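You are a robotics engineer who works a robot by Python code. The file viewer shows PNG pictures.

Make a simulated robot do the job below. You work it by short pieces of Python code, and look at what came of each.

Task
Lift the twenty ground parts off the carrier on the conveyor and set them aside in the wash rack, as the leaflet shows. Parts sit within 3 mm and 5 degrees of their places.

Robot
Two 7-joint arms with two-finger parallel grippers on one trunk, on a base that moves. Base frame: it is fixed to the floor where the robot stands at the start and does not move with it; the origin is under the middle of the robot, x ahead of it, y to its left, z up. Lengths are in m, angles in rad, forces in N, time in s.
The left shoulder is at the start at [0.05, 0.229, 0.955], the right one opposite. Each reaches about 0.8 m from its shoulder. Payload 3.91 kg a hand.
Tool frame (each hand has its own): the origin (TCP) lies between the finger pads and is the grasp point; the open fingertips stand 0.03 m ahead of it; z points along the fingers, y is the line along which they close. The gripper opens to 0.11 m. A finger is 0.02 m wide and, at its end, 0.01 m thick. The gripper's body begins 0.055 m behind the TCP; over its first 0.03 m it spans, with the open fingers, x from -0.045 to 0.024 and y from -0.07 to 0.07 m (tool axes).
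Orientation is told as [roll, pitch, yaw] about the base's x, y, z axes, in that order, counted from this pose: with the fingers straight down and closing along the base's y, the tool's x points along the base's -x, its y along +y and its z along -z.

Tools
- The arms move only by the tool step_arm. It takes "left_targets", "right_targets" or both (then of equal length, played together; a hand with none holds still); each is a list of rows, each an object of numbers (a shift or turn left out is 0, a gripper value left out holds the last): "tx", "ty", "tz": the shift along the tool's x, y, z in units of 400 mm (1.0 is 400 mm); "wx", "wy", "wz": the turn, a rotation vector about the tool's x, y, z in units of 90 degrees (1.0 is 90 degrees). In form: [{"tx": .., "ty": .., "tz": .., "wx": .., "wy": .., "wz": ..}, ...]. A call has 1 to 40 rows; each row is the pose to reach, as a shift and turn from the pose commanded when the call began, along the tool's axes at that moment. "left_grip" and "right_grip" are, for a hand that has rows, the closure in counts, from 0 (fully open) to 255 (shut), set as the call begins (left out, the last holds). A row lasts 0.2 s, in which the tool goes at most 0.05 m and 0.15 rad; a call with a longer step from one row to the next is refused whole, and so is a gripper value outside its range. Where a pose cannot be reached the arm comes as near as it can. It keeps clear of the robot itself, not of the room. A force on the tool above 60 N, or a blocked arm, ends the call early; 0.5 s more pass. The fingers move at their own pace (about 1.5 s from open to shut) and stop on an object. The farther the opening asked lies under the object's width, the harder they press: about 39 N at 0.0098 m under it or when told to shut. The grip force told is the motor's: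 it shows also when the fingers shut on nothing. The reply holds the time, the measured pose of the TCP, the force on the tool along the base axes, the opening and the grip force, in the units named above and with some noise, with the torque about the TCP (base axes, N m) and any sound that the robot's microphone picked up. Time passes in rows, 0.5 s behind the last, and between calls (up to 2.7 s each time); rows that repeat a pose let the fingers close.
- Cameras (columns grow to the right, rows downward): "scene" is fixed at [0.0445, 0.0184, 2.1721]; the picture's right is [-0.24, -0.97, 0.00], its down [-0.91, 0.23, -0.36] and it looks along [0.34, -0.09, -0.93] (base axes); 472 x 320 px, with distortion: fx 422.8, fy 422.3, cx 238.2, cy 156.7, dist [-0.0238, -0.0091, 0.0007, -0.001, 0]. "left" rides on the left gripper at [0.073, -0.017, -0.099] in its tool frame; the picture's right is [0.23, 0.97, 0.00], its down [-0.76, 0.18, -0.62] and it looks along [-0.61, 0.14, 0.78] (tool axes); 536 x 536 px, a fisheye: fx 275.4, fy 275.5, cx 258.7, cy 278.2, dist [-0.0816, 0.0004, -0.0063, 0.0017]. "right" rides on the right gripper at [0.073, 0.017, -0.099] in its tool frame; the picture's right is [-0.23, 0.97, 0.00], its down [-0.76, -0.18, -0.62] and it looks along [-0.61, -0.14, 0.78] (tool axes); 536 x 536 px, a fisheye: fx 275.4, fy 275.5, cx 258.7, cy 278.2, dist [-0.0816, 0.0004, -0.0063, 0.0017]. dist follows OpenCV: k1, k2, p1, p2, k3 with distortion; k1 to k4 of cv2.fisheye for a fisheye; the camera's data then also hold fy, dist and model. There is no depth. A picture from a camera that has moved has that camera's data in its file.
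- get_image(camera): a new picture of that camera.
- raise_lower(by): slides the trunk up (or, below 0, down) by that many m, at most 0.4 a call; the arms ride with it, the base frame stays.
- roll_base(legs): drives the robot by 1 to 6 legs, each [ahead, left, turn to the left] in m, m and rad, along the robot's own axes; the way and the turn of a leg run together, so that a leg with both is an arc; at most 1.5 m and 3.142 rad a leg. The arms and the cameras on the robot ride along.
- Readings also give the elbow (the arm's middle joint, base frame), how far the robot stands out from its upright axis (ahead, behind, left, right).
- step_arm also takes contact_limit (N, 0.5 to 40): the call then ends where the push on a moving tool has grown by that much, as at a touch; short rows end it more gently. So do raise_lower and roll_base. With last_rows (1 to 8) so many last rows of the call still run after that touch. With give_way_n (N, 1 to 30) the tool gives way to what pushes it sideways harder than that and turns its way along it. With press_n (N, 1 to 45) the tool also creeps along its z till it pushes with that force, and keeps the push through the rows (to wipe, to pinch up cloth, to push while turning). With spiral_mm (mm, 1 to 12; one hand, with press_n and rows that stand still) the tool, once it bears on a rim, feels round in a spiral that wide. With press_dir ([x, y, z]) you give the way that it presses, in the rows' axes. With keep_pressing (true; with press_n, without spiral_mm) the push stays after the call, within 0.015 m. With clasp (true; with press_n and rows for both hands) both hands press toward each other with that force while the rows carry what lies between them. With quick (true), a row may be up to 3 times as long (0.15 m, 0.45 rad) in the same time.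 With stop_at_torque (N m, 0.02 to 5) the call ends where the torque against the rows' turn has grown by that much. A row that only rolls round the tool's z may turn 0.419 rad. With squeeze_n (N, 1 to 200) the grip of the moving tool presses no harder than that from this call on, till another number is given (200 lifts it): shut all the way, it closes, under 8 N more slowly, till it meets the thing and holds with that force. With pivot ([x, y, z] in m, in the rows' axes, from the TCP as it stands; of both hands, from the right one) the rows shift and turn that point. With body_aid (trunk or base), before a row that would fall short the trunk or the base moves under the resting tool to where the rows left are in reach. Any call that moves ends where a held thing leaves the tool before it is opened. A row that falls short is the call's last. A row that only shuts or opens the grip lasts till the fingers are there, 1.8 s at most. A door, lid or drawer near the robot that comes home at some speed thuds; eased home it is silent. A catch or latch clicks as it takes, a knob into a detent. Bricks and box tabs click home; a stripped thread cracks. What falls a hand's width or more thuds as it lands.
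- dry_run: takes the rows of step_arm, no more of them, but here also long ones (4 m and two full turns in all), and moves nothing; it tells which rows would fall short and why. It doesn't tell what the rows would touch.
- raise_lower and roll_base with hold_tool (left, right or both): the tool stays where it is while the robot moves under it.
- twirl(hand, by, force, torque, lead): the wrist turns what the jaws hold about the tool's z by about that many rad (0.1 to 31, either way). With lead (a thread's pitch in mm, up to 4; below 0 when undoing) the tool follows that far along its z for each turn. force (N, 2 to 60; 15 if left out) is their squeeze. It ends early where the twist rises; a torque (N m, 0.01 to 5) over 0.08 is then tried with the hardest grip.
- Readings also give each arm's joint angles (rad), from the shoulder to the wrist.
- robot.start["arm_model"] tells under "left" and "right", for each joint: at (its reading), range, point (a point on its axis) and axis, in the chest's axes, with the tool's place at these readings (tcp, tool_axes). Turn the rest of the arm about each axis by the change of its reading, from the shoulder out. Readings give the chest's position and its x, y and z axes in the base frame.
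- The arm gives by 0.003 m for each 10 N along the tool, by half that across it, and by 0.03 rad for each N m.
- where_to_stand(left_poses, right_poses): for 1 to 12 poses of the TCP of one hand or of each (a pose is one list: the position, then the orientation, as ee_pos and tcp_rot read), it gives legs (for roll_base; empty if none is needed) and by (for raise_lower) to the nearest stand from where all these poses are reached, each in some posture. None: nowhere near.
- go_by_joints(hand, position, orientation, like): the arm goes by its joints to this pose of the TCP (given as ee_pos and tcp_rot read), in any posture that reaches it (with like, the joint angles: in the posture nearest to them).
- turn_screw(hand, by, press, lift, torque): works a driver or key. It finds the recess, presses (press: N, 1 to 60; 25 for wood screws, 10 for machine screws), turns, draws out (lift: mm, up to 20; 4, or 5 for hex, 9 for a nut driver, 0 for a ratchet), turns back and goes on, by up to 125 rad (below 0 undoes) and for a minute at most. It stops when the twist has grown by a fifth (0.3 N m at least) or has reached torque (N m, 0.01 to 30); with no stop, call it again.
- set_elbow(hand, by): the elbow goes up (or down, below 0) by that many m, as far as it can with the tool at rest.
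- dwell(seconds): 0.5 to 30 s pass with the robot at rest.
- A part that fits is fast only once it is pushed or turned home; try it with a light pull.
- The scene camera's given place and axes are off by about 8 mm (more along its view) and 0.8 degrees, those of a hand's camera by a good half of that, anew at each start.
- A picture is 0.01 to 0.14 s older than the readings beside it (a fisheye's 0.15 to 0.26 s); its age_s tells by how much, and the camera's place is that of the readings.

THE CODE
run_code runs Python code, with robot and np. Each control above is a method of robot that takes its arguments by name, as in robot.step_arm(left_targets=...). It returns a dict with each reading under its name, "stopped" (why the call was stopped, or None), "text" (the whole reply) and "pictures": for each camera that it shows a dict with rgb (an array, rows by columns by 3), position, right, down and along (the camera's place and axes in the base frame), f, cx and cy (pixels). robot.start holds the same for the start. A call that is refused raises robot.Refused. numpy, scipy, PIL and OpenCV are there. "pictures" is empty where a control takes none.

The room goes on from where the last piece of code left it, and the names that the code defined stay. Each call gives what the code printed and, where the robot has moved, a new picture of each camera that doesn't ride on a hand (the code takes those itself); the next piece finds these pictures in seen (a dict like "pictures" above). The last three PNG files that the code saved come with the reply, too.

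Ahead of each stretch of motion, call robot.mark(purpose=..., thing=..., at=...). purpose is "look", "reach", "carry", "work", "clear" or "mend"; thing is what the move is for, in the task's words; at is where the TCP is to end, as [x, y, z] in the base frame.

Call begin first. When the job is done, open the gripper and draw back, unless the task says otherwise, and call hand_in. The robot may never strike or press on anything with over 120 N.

Request:
begin()

```text
The code runs in /workdir/runs/start0.
time_s: 0.0
left_ee_pos: [0.4502, 0.3468, 1.0499]
left_tcp_rot: [0.0, -0.001, 0.0]
left_force: [-0.2, 0.7, -0.5]
left_wrist_torque: [0.02, -0.02, 0.01]
left_width: 0.1101
left_gripper_force: 0.0
left_joint angles: [2.372, 0.866, -1.864, 1.326, 1.995, -2.011, 0.478]
left_elbow: [0.2047, 0.4526, 1.1041]
right_ee_pos: [0.416, -0.0394, 1.0452]
right_tcp_rot: [-0.002, 0.001, 0.001]
right_force: [-0.9, -0.1, -0.3]
right_wrist_torque: [0.0, -0.04, 0.01]
right_width: 0.1103
right_gripper_force: 0.0
right_joint angles: [2.049, 0.26, -1.307, 1.374, 1.99, -2.011, 1.271]
right_elbow: [0.3189, -0.2893, 1.102]
trunk travel left (down, up): [-0.175, 0.328]
robot x, y, heading: [0.0008, 0.002, -0.002]
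stands out: [0.497, 0.295, 0.518, 0.358]
chest position: [-0.0007, 0.0008, 0.9554]
chest axes: [[1.0, 0.0, 0.0], [0.0, 1.0, 0.0], [0.0, 0.0, 1.0]]
at 0 s; pictures: scene
```

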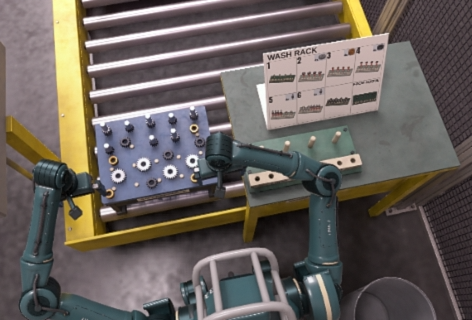

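```python
from PIL import Image
import cv2, json
print(robot.start.keys())
print(robot.start['text'])
print(robot.start['arm_model'])
def save(p,name,scale=2,box=None):
    im=Image.fromarray(p['rgb'] if isinstance(p,dict) else p)
    if box: im=im.crop(box)
    im=im.resize((int(im.width*scale),int(im.height*scale)),Image.BICUBIC)
    im.save(name)
S0=robot.get_image(camera='scene')['pictures']['scene']
L0=robot.get_image(camera='left')['pictures']['left']
R0=robot.get_image(camera='right')['pictures']['right']
for p in (S0,L0,R0): print({k:v for k,v in p.items() if k!='rgb'})
save(S0,'s.png',3);save(L0,'l.png');save(R0,'r.png')
```

```text
dict_keys(['stopped', 'text', 'time_s', 'left_ee_pos', 'left_tcp_rot', 'left_force', 'left_wrist_torque', 'left_width', 'left_gripper_force', 'left_joint angles', 'left_elbow', 'right_ee_pos', 'right_tcp_rot', 'right_force', 'right_wrist_torque', 'right_width', 'right_gripper_force', 'right_joint angles', 'right_elbow', 'trunk travel left (down, up)', 'robot x, y, heading', 'stands out', 'chest position', 'chest axes', 'pictures', 'arm_model'])
time_s: 0.0
left_ee_pos: [0.4502, 0.3468, 1.0499]
left_tcp_rot: [0.0, -0.001, 0.0]
left_force: [-0.2, 0.7, -0.5]
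left_wrist_torque: [0.02, -0.02, 0.01]
left_width: 0.1101
left_gripper_force: 0.0
left_joint angles: [2.372, 0.866, -1.864, 1.326, 1.995, -2.011, 0.478]
left_elbow: [0.2047, 0.4526, 1.1041]
right_ee_pos: [0.416, -0.0394, 1.0452]
right_tcp_rot: [-0.002, 0.001, 0.001]
right_force: [-0.9, -0.1, -0.3]
right_wrist_torque: [0.0, -0.04, 0.01]
right_width: 0.1103
right_gripper_force: 0.0
right_joint angles: [2.049, 0.26, -1.307, 1.374, 1.99, -2.011, 1.271]
right_elbow: [0.3189, -0.2893, 1.102]
trunk travel left (down, up): [-0.175, 0.328]
robot x, y, heading: [0.0008, 0.002, -0.002]
stands out: [0.497, 0.295, 0.518, 0.358]
chest position: [-0.0007, 0.0008, 0.9554]
chest axes: [[1.0, 0.0, 0.0], [0.0, 1.0, 0.0], [0.0, 0.0, 1.0]]
{'left': {'at': [2.37138, 0.86638, -1.86419, 1.32628, 1.99561, -2.0101, 0.47909], 'range': [[-1.15192, 2.96706], [-0.40143, 2.56563], [-2.56563, 2.56563], [0.03491, 2.51327], [-2.86234, 2.86234], [-2.00713, 2.00713], [-3.00197, 3.00197]], 'point': [[0.05, 0.1646, 0.0], [0.05, 0.229, 0.0], [0.0919, 0.2999, 0.0432], [0.2041, 0.4528, 0.1506], [0.2865, 0.4306, 0.1988], [0.4504, 0.3455, 0.2856], [0.4504, 0.3455, 0.2306]], 'axis': [[0.0, -1.0, 0.0], [-0.7178, 0.0, 0.6962], [-0.4509, -0.762, -0.4649], [0.5337, 0.1873, -0.8247], [-0.8033, 0.417, -0.4252], [-0.4608, -0.8875, 0.0001], [0.0001, 0.0001, 1.0]], 'slides': [False, False, False, False, False, False, False], 'tcp': [0.4503, 0.3455, 0.0956], 'tool_axes': [[-1.0, -0.0002, 0.0001], [-0.0002, 1.0, -0.0001], [-0.0001, -0.0001, -1.0]]}, 'right': {'at': [2.04884, 0.2597, -1.30812, 1.37323, 1.98985, -2.00992, 1.27112], 'range': [[-1.15192, 2.96706], [-0.40143, 2.56563], [-2.56563, 2.56563], [0.03491, 2.51327], [-2.86234, 2.86234], [-2.00713, 2.00713], [-3.00197, 3.00197]], 'point': [[0.05, -0.1646, 0.0], [0.05, -0.229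, 0.0], [0.1298, -0.2529, 0.0414], [0.318, -0.29, 0.1447], [0.3601, -0.2157, 0.1929], [0.4146, -0.0392, 0.2797], [0.4146, -0.0392, 0.2247]], 'axis': [[0.0, -1.0, 0.0], [0.4601, 0.0, -0.8879], [0.8581, -0.2569, 0.4446], [-0.5035, -0.251, 0.8267], [0.2672, 0.8647, 0.4252], [0.9554, -0.2953, 0.0002], [0.0002, 0.0, -1.0]], 'slides': [False, False, False, False, False, False, False], 'tcp': [0.4146, -0.0392, 0.0897], 'tool_axes': [[-1.0, 0.0001, -0.0002], [0.0001, 1.0, 0.0], [0.0002, 0.0, -1.0]]}}
{'position': array([0.0445, 0.0184, 2.1721]), 'right': array([-0.2429, -0.9701,  0.    ]), 'down': array([-0.9068,  0.227 , -0.3552]), 'along': array([ 0.3446, -0.0863, -0.9348]), 'f': 422.8, 'cx': 238.2, 'cy': 156.7, 'fy': 422.3, 'dist': array([-0.0238, -0.0091,  0.0007, -0.001 ,  0.    ]), 'model': 'radial', 'age_s': 0.056}
{'position': array([0.3762, 0.3282, 1.1499]), 'right': array([-2.282e-01,  9.736e-01,  5.000e-04]), 'down': array([0.7616, 0.1782, 0.6231]), 'along': array([ 0.6065,  0.1426, -0.7821]), 'f': 275.4, 'cx': 258.7, 'cy': 278.2, 'fy': 275.5, 'dist': array([-0.0816,  0.0004, -0.0063,  0.0017]), 'model': 'fisheye', 'age_s': 0.164}
{'position': array([ 0.341 , -0.0226,  1.1421]), 'right': array([0.2284, 0.9736, 0.001 ]), 'down': array([ 0.761 , -0.1791,  0.6236]), 'along': array([ 0.6073, -0.1417, -0.7818]), 'f': 275.4, 'cx': 258.7, 'cy': 278.2, 'fy': 275.5, 'dist': array([-0.0816,  0.0004, -0.0063,  0.0017]), 'model': 'fisheye', 'age_s': 0.229}
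at 0 s; pictures: s.png, l.png, r.png
```

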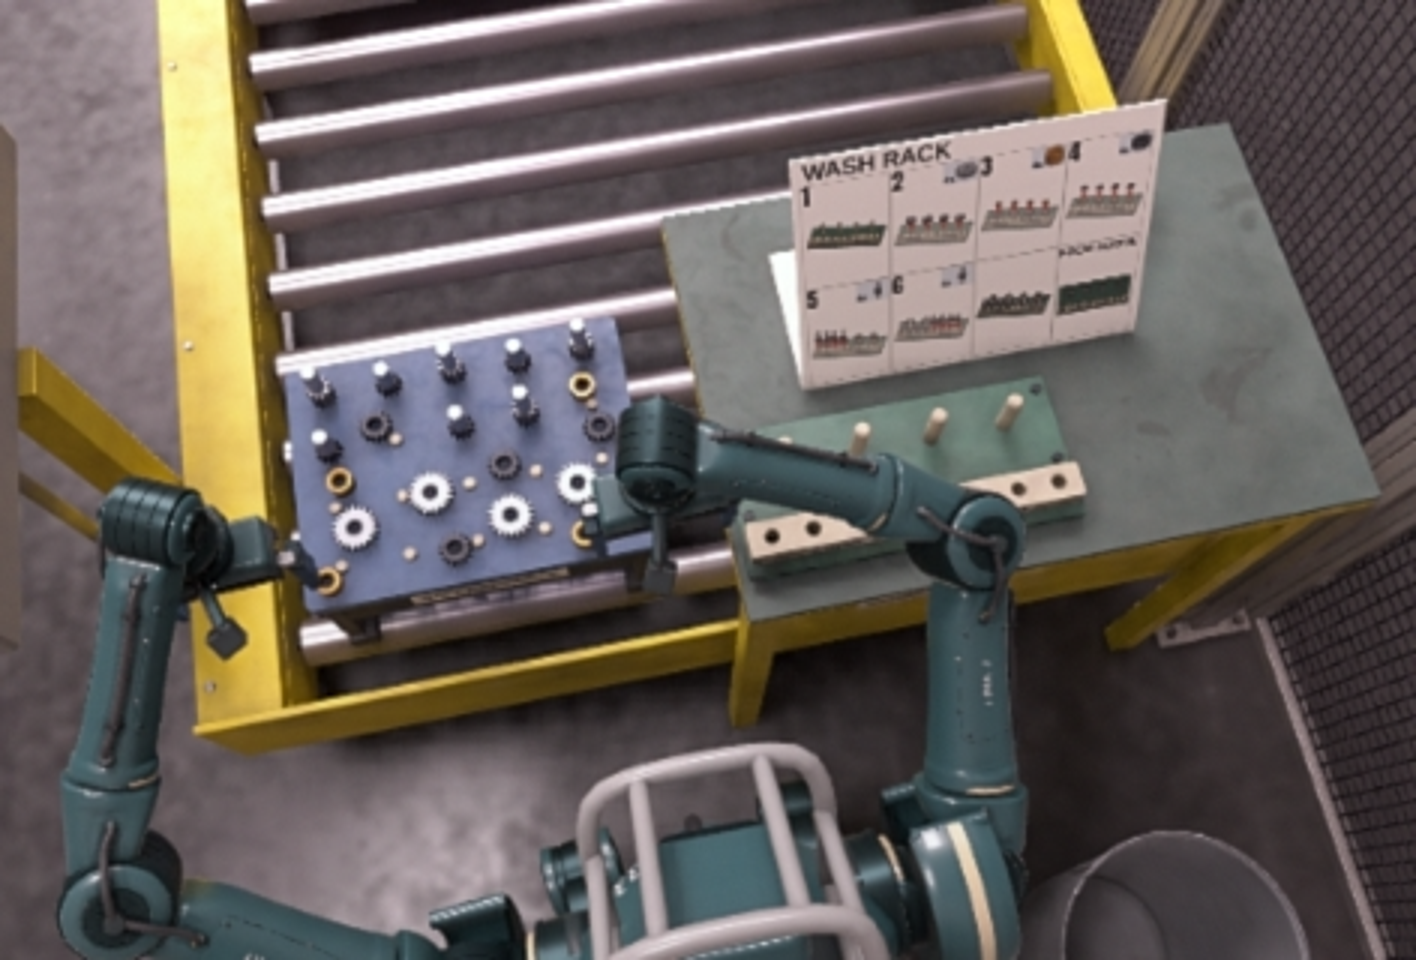

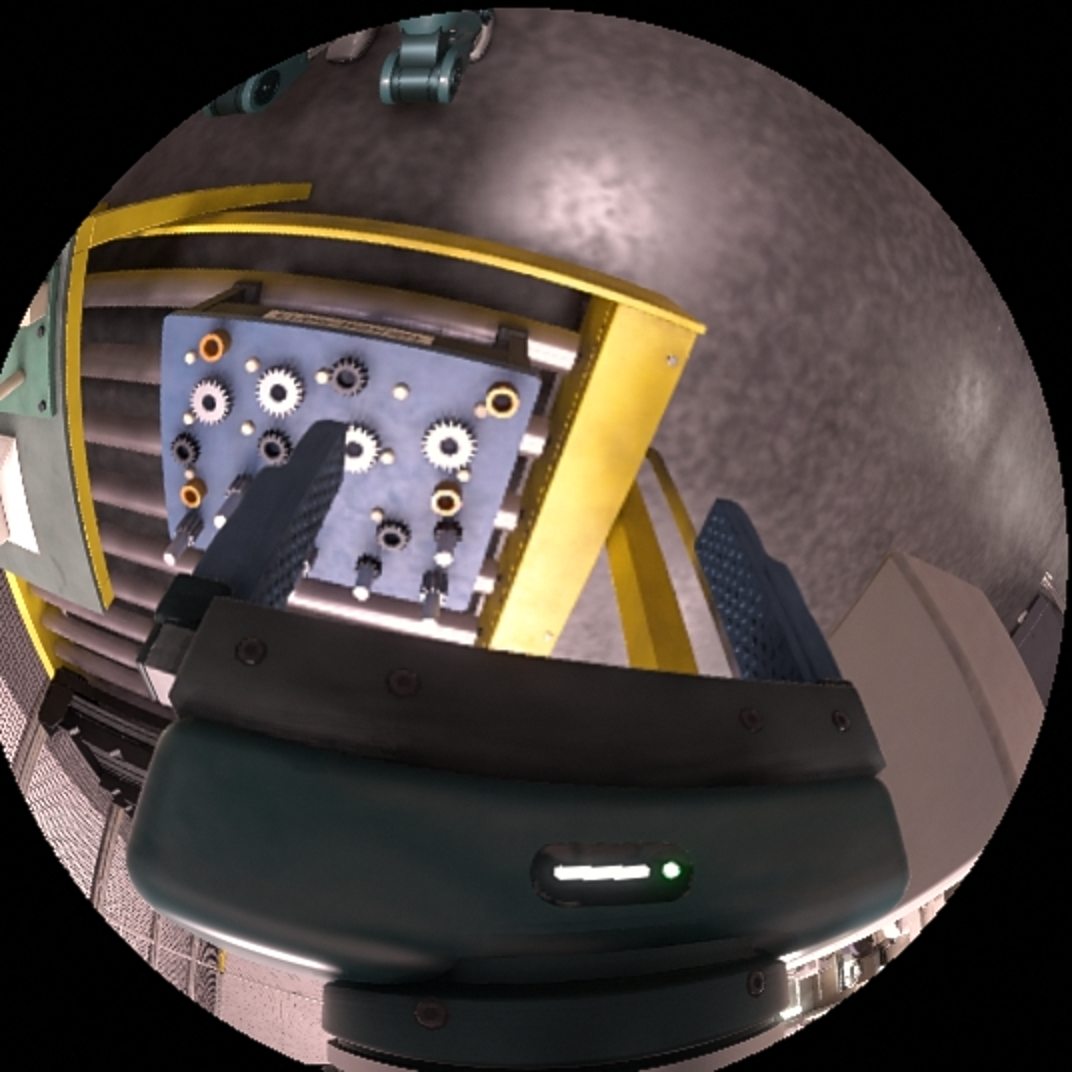

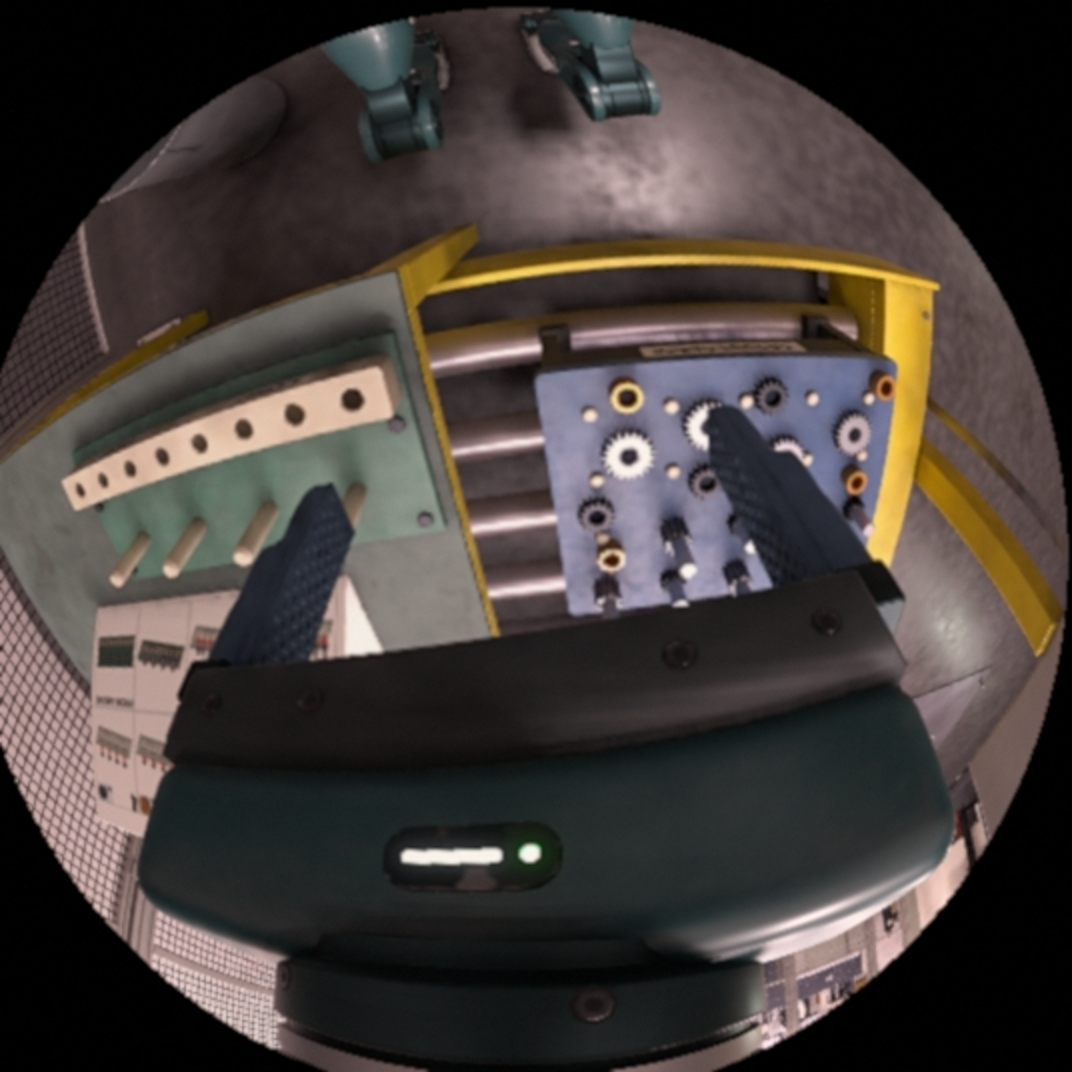

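```python
def avg(cam,n=6):
    ps=[robot.get_image(camera=cam)['pictures'][cam] for i in range(n)]
    p=dict(ps[-1]); p['rgb']=np.clip(np.mean([q['rgb'].astype(float) for q in ps],0)+.5,0,255).astype(np.uint8)
    for k in ('position','right','down','along'): p[k]=np.mean([q[k] for q in ps],0)
    return p
S0=avg('scene',12);L0=avg('left');R0=avg('right')
def save(p,name,scale=2,box=None):
    im=Image.fromarray(p['rgb'] if isinstance(p,dict) else p)
    if box: im=im.crop(box)
    im=im.resize((int(im.width*scale),int(im.height*scale)),Image.LANCZOS)
    im.save(name)
save(S0,'s.png',10,(255,28,395,135));save(S0,'s2.png',9,(85,95,225,215))
im=Image.fromarray(R0['rgb']).crop((30,270,200,440)).rotate(180).resize((1190,1190),Image.LANCZOS);im.save('r.png')
```

```text
at 0 s; pictures: s.png, s2.png, r.png
```

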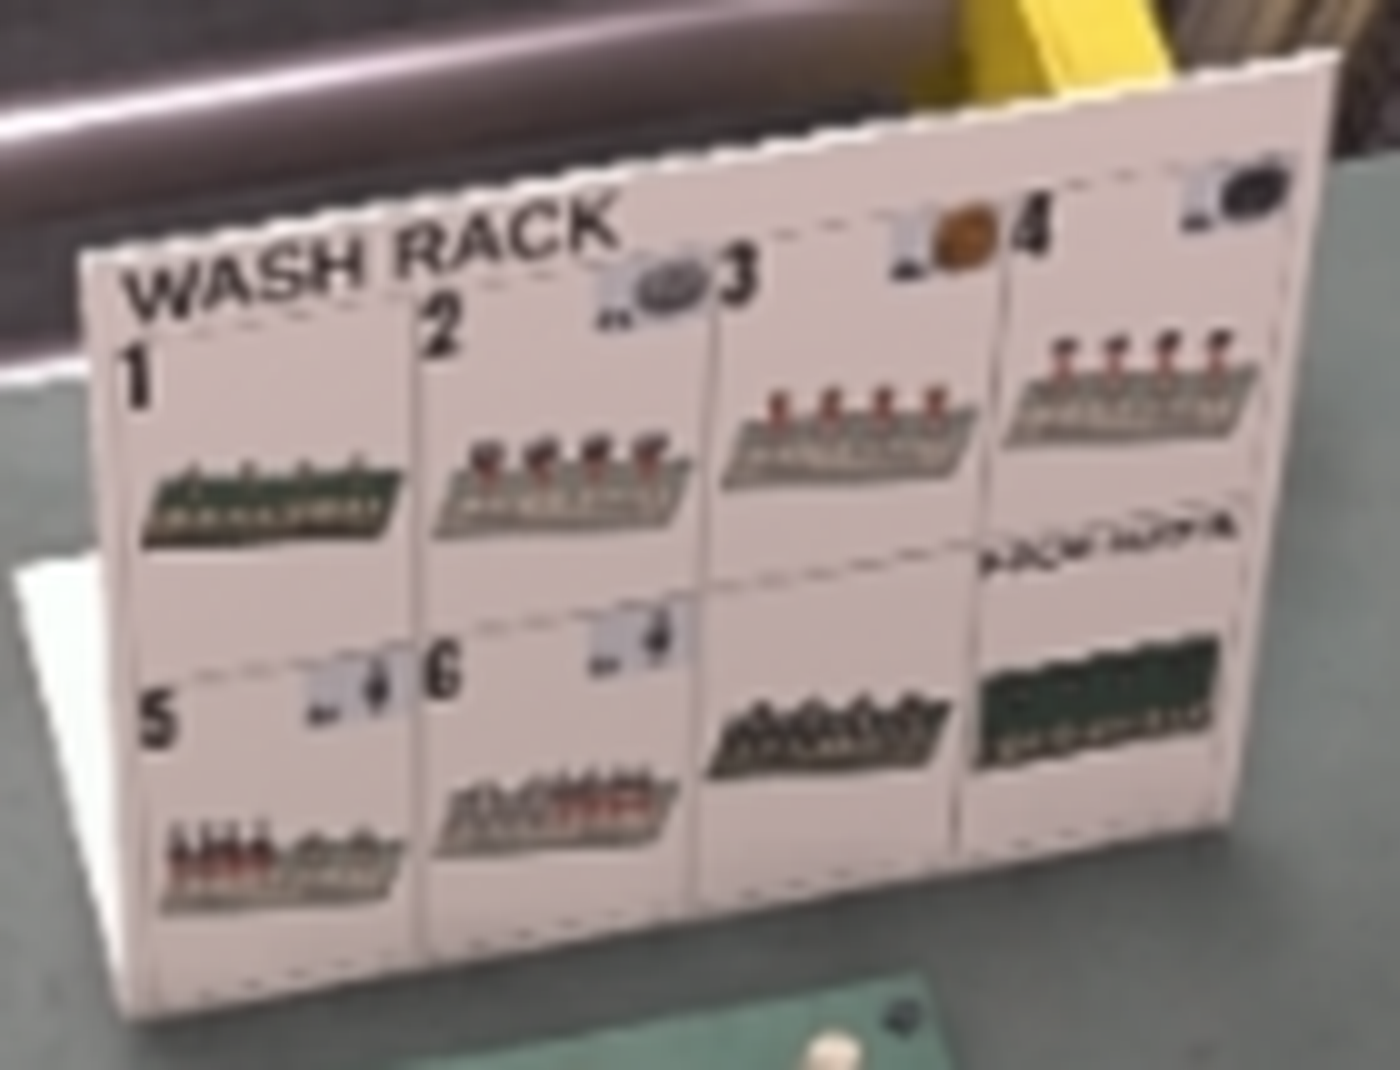

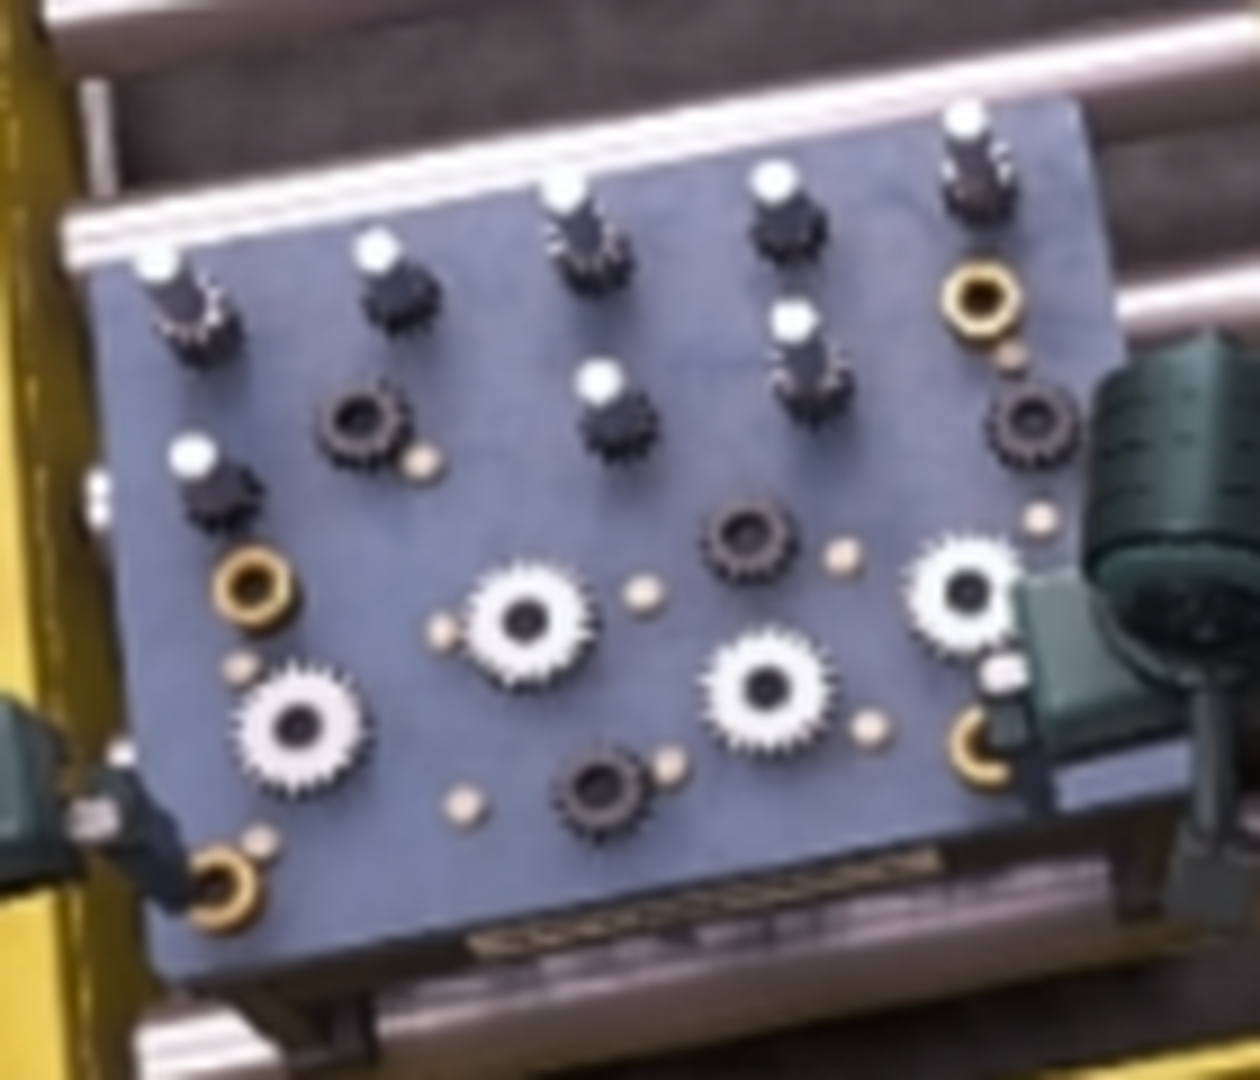

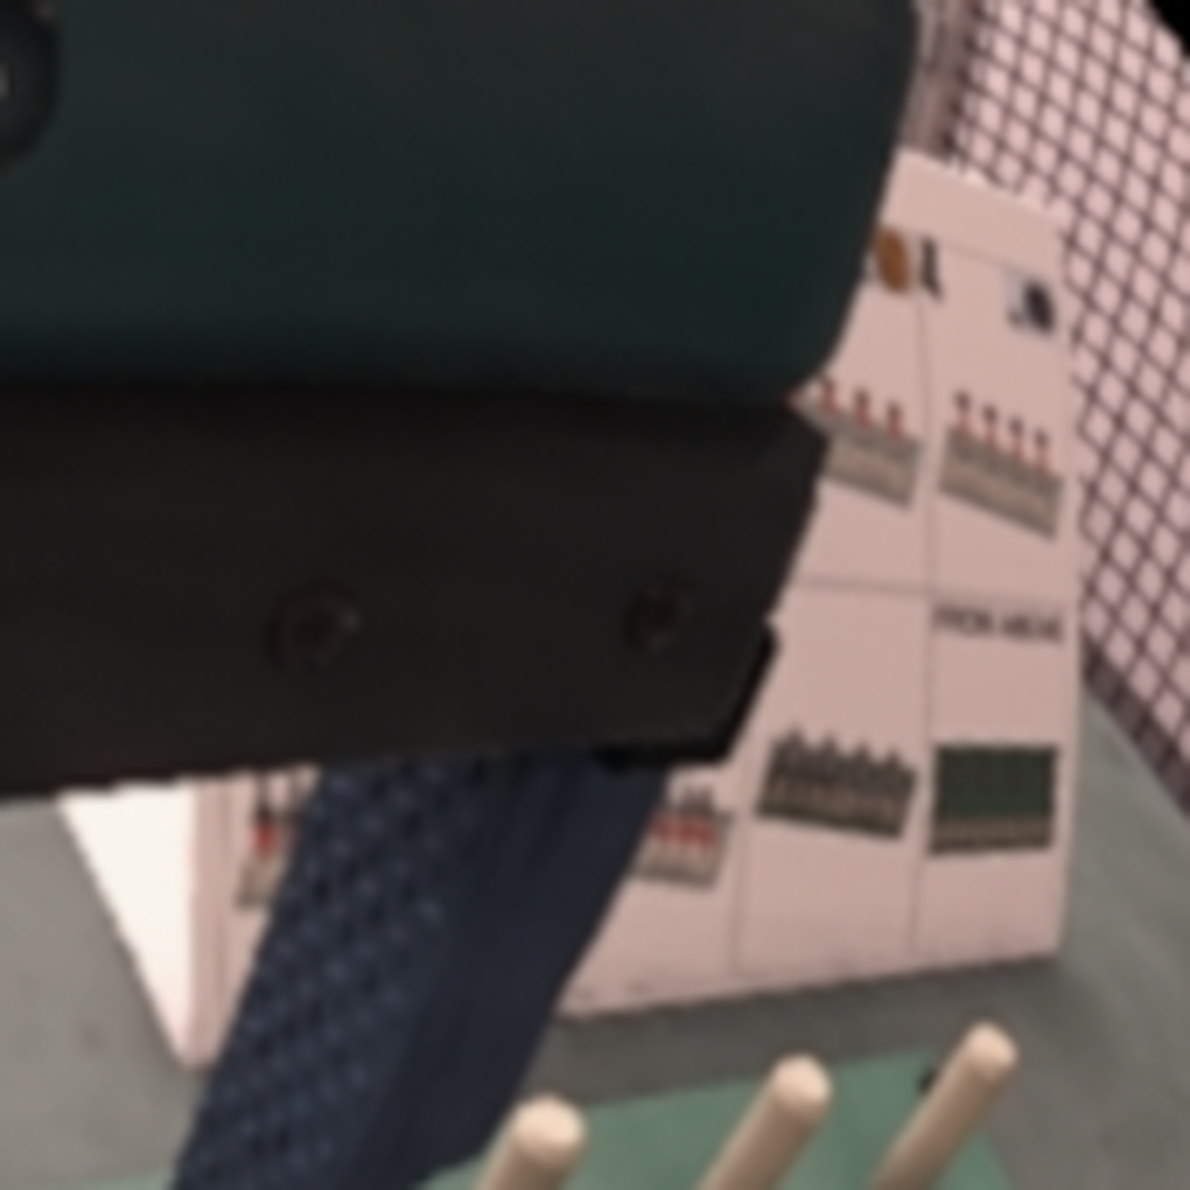

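```python
from scipy.spatial.transform import Rotation as Rot
from scipy.optimize import least_squares
def camR(p):
    M=np.array([p['right'],p['down'],p['along']]).T
    u,s,vt=np.linalg.svd(M); return u@vt
def proj(p,X):
    X=np.atleast_2d(np.array(X,float)); c=(X-p['position'])@camR(p); k=p['dist']
    if p['model']=='fisheye':
        r=np.hypot(c[:,0],c[:,1])+1e-12; th=np.arctan2(r,c[:,2])
        td=th*(1+k[0]*th**2+k[1]*th**4+k[2]*th**6+k[3]*th**8)
        x=c[:,0]/r*td;y=c[:,1]/r*td
    else:
        a=c[:,0]/c[:,2];b=c[:,1]/c[:,2];r2=a*a+b*b
        d=1+k[0]*r2+k[1]*r2**2+k[4]*r2**3
        x=a*d+2*k[2]*a*b+k[3]*(r2+2*a*a);y=b*d+k[2]*(r2+2*b*b)+2*k[3]*a*b
    return np.stack([p['f']*x+p['cx'],p['fy']*y+p['cy']],1)
def ray(p,uv):
    uv=np.atleast_2d(np.array(uv,float));x=(uv[:,0]-p['cx'])/p['f'];y=(uv[:,1]-p['cy'])/p['fy'];k=p['dist']
    if p['model']=='fisheye':
        td=np.hypot(x,y)+1e-12;th=td.copy()
        for i in range(20):
            f=th*(1+k[0]*th**2+k[1]*th**4+k[2]*th**6+k[3]*th**8)-td
            th-=f/(1+3*k[0]*th**2+5*k[1]*th**4+7*k[2]*th**6+9*k[3]*th**8)
        c=np.stack([np.sin(th)*x/td,np.sin(th)*y/td,np.cos(th)],1)
    else:
        a=x.copy();b=y.copy()
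        for i in range(20):
            r2=a*a+b*b;d=1+k[0]*r2+k[1]*r2**2+k[4]*r2**3
            a=(x-2*k[2]*a*b-k[3]*(r2+2*a*a))/d;b=(y-k[2]*(r2+2*b*b)-2*k[3]*a*b)/d
        c=np.stack([a,b,np.ones_like(a)],1);c/=np.linalg.norm(c,axis=1)[:,None]
    return c@camR(p).T
def onz(p,uv,z):
    d=ray(p,uv);t=(z-p['position'][2])/d[:,2];return p['position']+d*t[:,None]
def tri(obs):
    A=np.zeros((3,3));b=np.zeros(3)
    for p,uv in obs:
        d=ray(p,uv)[0];M=np.eye(3)-np.outer(d,d);A+=M;b+=M@p['position']
    X=np.linalg.solve(A,b)
    return X,[np.round(proj(p,X)[0]-uv,1) for p,uv in obs]
def view(p,target,fov=30,n=900,up=(0,0,1),h=None):
    # virtual pinhole view from the camera's place toward a target
    h=h or n
    a=np.array(target,float)-p['position'];a/=np.linalg.norm(a)
    r=np.cross(a,up);r/=np.linalg.norm(r);d=np.cross(a,r)
    f=n/2/np.tan(np.radians(fov)/2)
    u,v=np.meshgrid(np.arange(n)-(n-1)/2,np.arange(h)-(h-1)/2)
    D=a+u[...,None]/f*r+v[...,None]/f*d
    uv=proj(p,p['position']+D.reshape(-1,3)).reshape(h,n,2).astype(np.float32)
    im=cv2.remap(p['rgb'],uv[...,0],uv[...,1],cv2.INTER_CUBIC)
    return dict(rgb=im,position=p['position'],right=r,down=d,along=a,f=f,fy=f,cx=(n-1)/2,cy=(h-1)/2,dist=np.zeros(5),model='radial')
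def ortho(p,z,x0,x1,y0,y1,res=0.0004):
    xs=np.arange(x1,x0,-res);ys=np.arange(y1,y0,-res)
    X,Y=np.meshgrid(xs,ys,indexing='ij')
    uv=proj(p,np.stack([X.ravel(),Y.ravel(),np.full(X.size,z)],1)).reshape(*X.shape,2).astype(np.float32)
    return cv2.remap(p['rgb'],uv[...,0],uv[...,1],cv2.INTER_CUBIC)
np.set_printoptions(precision=4,suppress=True,linewidth=160)
def sc(u,v,s,x0=0,y0=0): return np.array([(u+.5)/s-.5+x0,(v+.5)/s-.5+y0])
for nm,l,r,s in [('G right',(210,401),(628,456),(968,593)),('G left',(449,446),(853,434),(298,727)),('g front',(348,376),(771,396),(600,789)),('B rb',(191,494),(611,557),(981,298)),('B lm',(446,499),(856,481),(251,587))]:
    print(nm,tri([(L0,sc(*l,2)),(R0,sc(*r,2))]),tri([(L0,sc(*l,2)),(R0,sc(*r,2)),(S0,sc(*s,9,85,95))]))
save(L0,'l.png',6,(70,140,290,320));save(R0,'r.png',6,(255,150,475,320));save(R0,'r2.png',6,(20,150,240,320))
```

```text
G right (array([0.6325, 0.0299, 0.6338]), [array([ 0.3, -1.1]), array([0.1, 1.2])]) (array([0.6291, 0.0397, 0.6461]), [array([1.3, 0.1]), array([5.5, 1.8]), array([3.8, 0.6])])
G left (array([0.6465, 0.3176, 0.6334]), [array([ 0.2, -0.5]), array([0. , 0.5])]) (array([0.65  , 0.3278, 0.6291]), [array([4.8, 0.9]), array([2.2, 0.5]), array([ 4.2, -0.6])])
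g front (array([0.5854, 0.1998, 0.6327]), [array([ 0.2, -0.6]), array([0.1, 0.6])]) (array([0.5861, 0.2076, 0.6364]), [array([3.2, 0.8]), array([3.8, 1.1]), array([4.1, 0.1])])
B rb (array([ 0.7634, -0.0068,  0.6378]), [array([ 0.4, -1.5]), array([0.2, 1.7])]) (array([0.7595, 0.0042, 0.6489]), [array([1.7, 0.2]), array([5.1, 2.6]), array([4.2, 1.1])])
B lm (array([0.7099, 0.3252, 0.6401]), [array([ 0. , -0.1]), array([0. , 0.1])]) (array([0.7154, 0.3363, 0.6345]), [array([4.8, 1.5]), array([2.1, 0.2]), array([ 4.4, -0.5])])
at 0 s; pictures: l.png, r.png, r2.png
```

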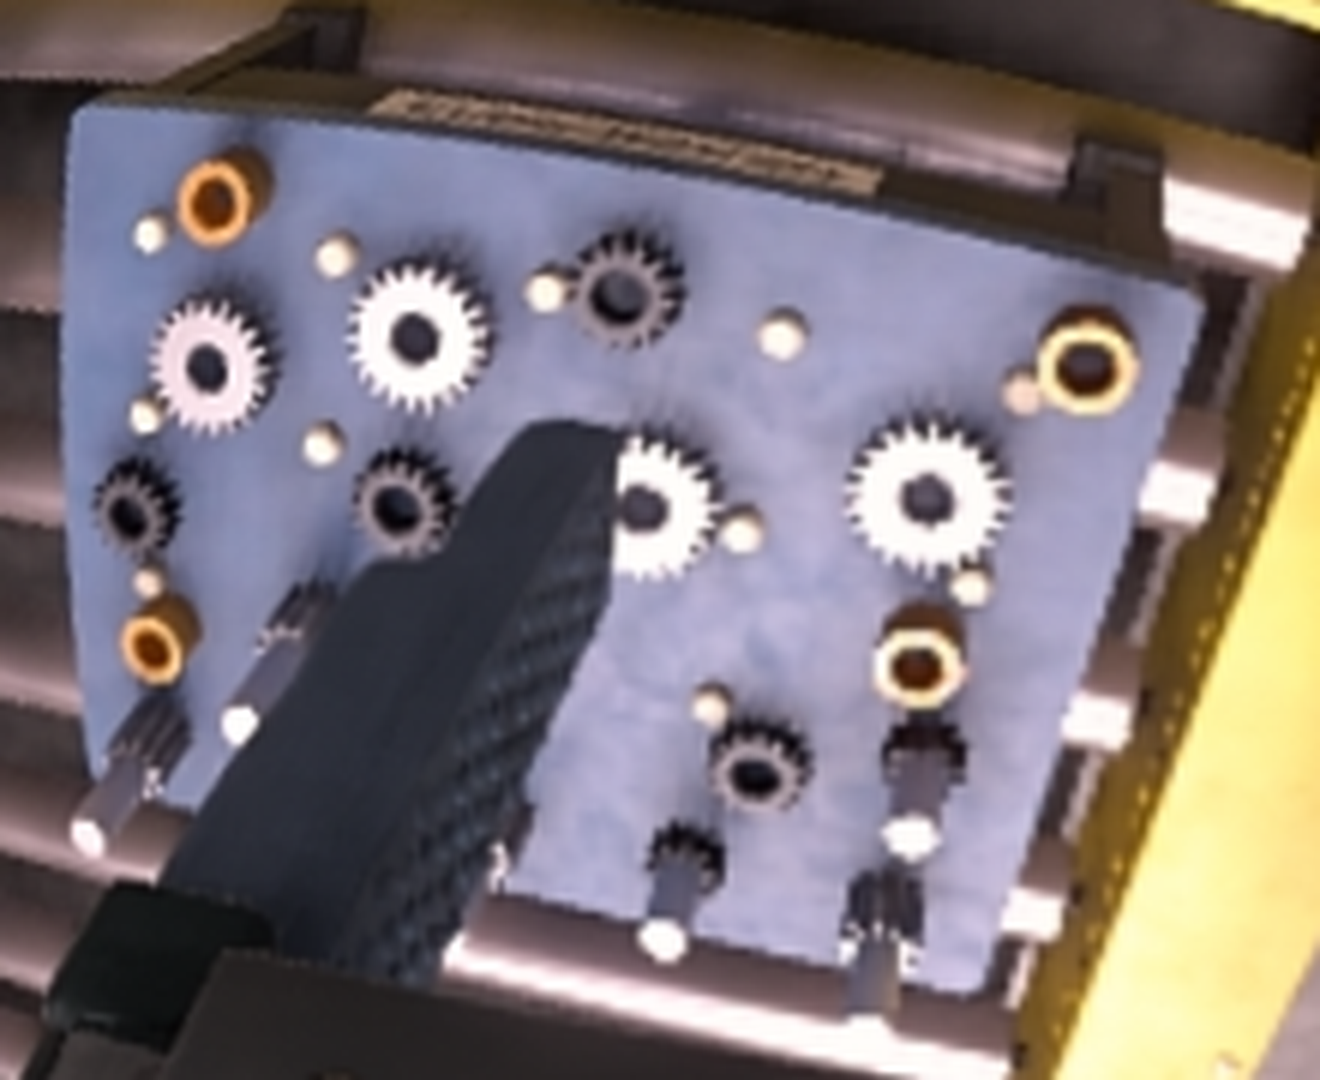

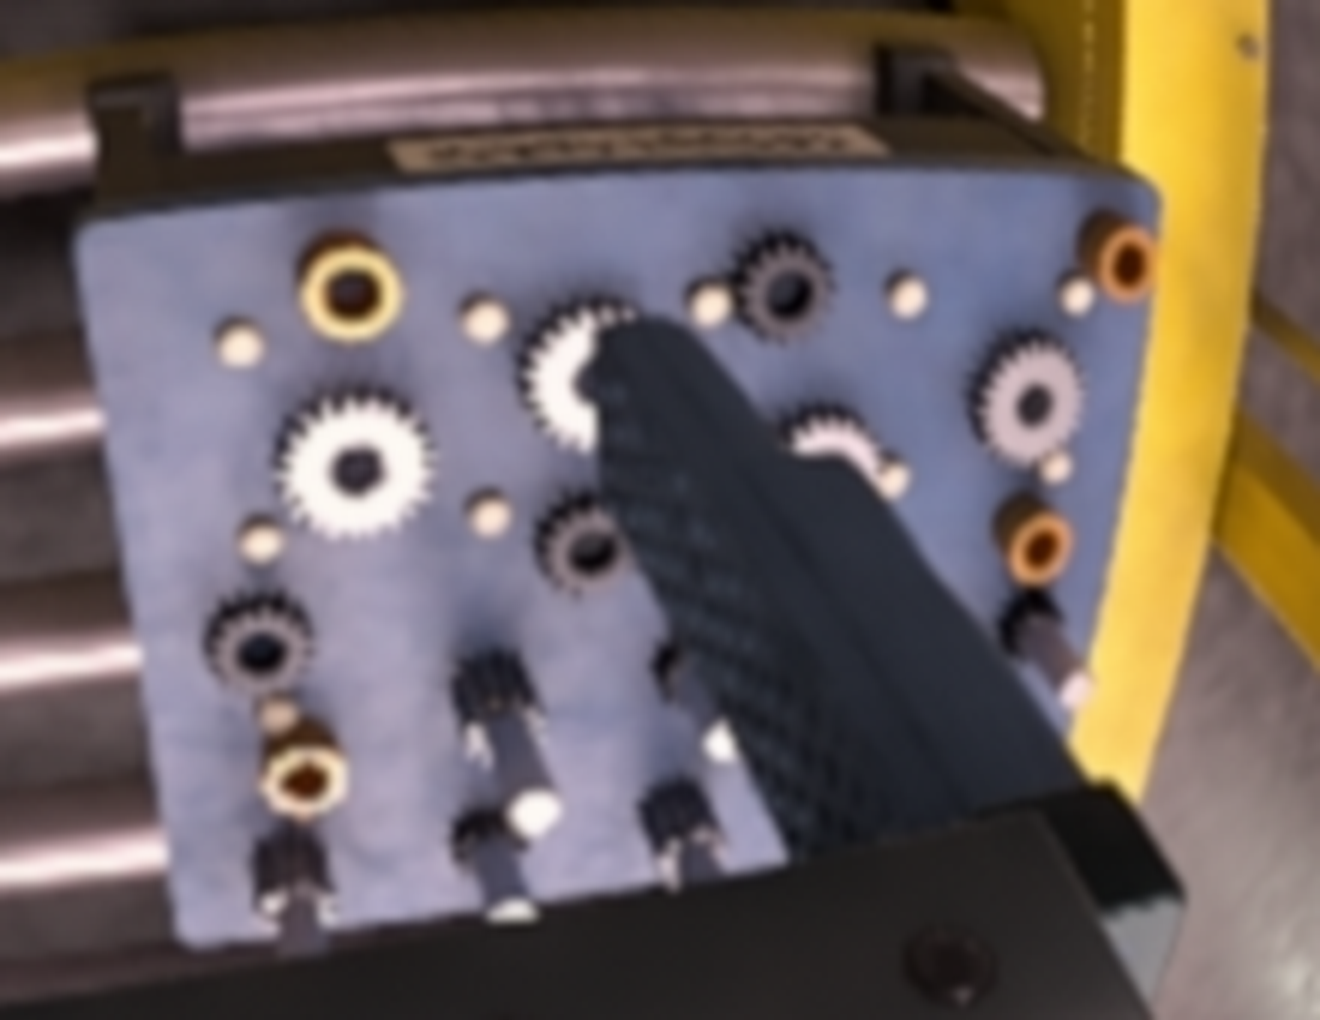

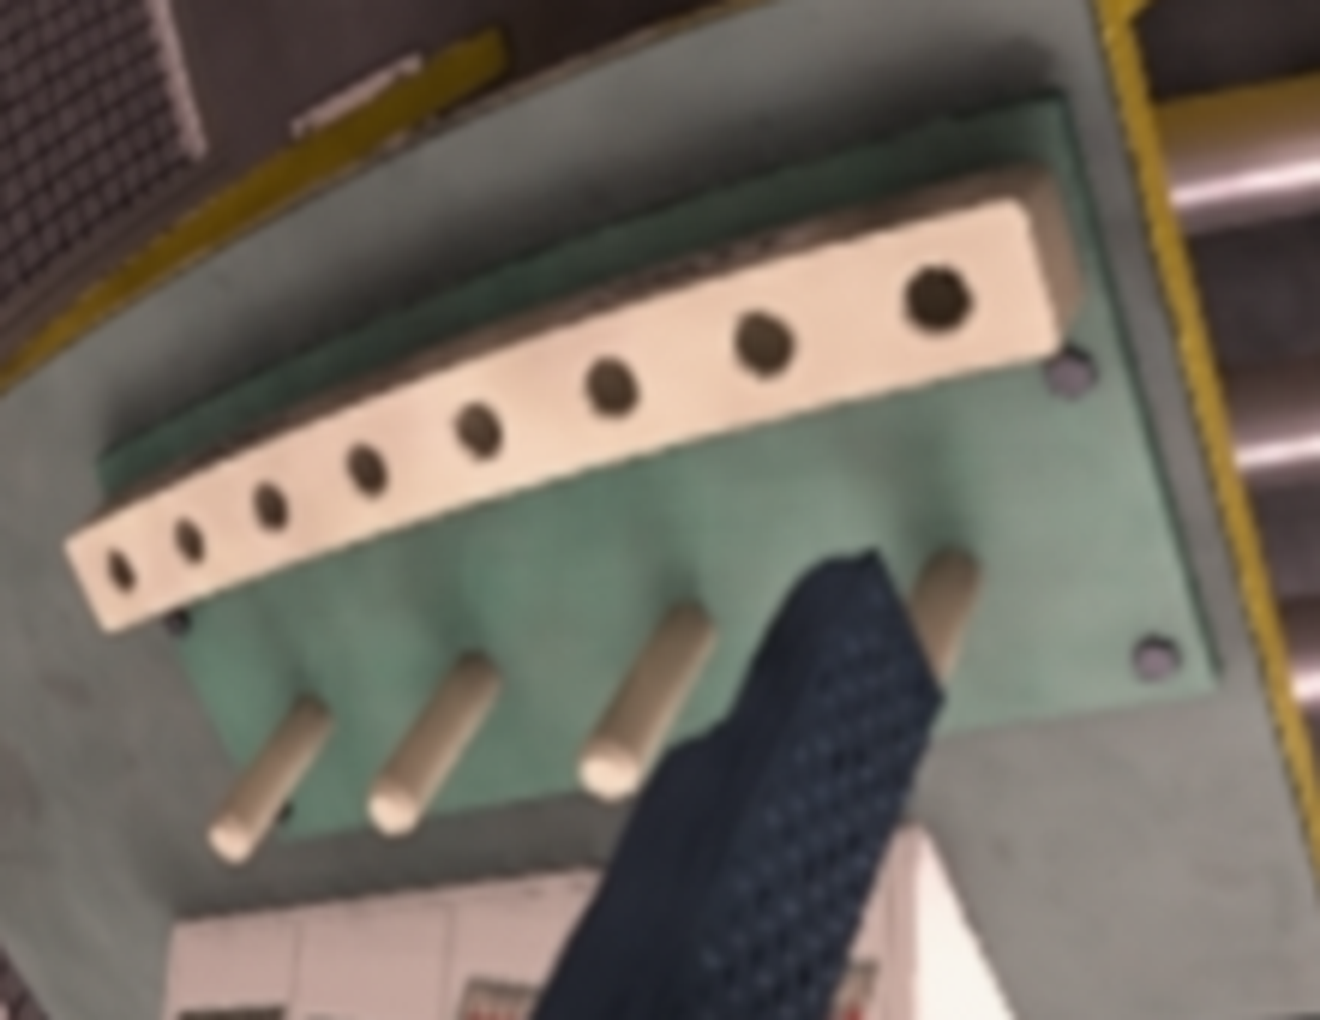

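```python
Lp=dict(B1=(213,203),G1=(207,369),G2=(415,337),g1=(622,296),B2=(1085,367),G4=(928,497),G3=(645,508),g2=(397,509),g3=(128,514),B3=(151,651),B4=(917,667),g4=(756,775),Sa=(88,836),Sb=(238,723),Sc=(911,836),Sd=(663,938),
 p1=(150,232),p2=(337,255),p3=(546,290),p4=(783,335),p5=(1023,392),p6=(147,414),p7=(322,443),p8=(741,531),p9=(970,585),p10=(148,580),p11=(712,703),cFR=(72,103),cFL=(1207,288))
Rp=dict(B1=(351,293),G1=(355,470),g1=(790,292),B2=(1128,265),G4=(1034,405),g2=(592,550),g3=(259,653),B3=(304,780),B4=(1040,549),Sb=(535,812),Sc=(1076,690),p1=(240,345),p2=(484,320),p3=(710,305),p4=(907,296),p5=(1077,296),p6=(260,541),p7=(490,514),p9=(1054,466),p10=(279,714),cFR=(72,230),cFL=(1160,178),cBR=(180,950))
Sp=dict(G1=(968,593),G2=(767,689),G3=(526,622),G4=(298,727),g1=(600,789),g2=(747,536),g3=(1035,421),g4=(360,420),B2=(215,886),B3=(981,298),B4=(251,587),Sa=(964,117),Sb=(793,320),Sc=(193,455),Sd=(377,249),Se=(157,263),Sf=(564,190),Sg=(774,181),Sh=(599,380),p2=(869,728),p3=(669,765),p4=(464,805),p5=(260,843),p6=(1040,518),p7=(842,555),p8=(443,632),p9=(241,667),p10=(1011,356),p11=(421,461),p12=(643,593),cBR=(1078,92),cFL=(163,985))
OL={k:sc(*v,6,70,140) for k,v in Lp.items()};OR={k:sc(*v,6,255,150) for k,v in Rp.items()};OS={k:sc(*v,9,85,95) for k,v in Sp.items()}
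for k,v in dict(H1=(938,299),H2=(764,344),H3=(611,388),H4=(479,432),H5=(367,470),H6=(270,507),H7=(189,541),H8=(121,571),P2=(609,771),P3=(394,807),P4=(231,840),sBL=(1156,658),sFL=(1071,372),sFR=(177,620)).items(): OR[k]=sc(*v,6,20,150)
save(S0,'s.png',9,(228,112,378,212))
save(view(R0,(0.53,0.15,0.59),fov=30,n=1200,h=400),'r.png',1)
save(view(L0,(0.53,0.15,0.59),fov=30,n=1200,h=400),'l.png',1)
```

```text
at 0 s; pictures: s.png, r.png, l.png
```

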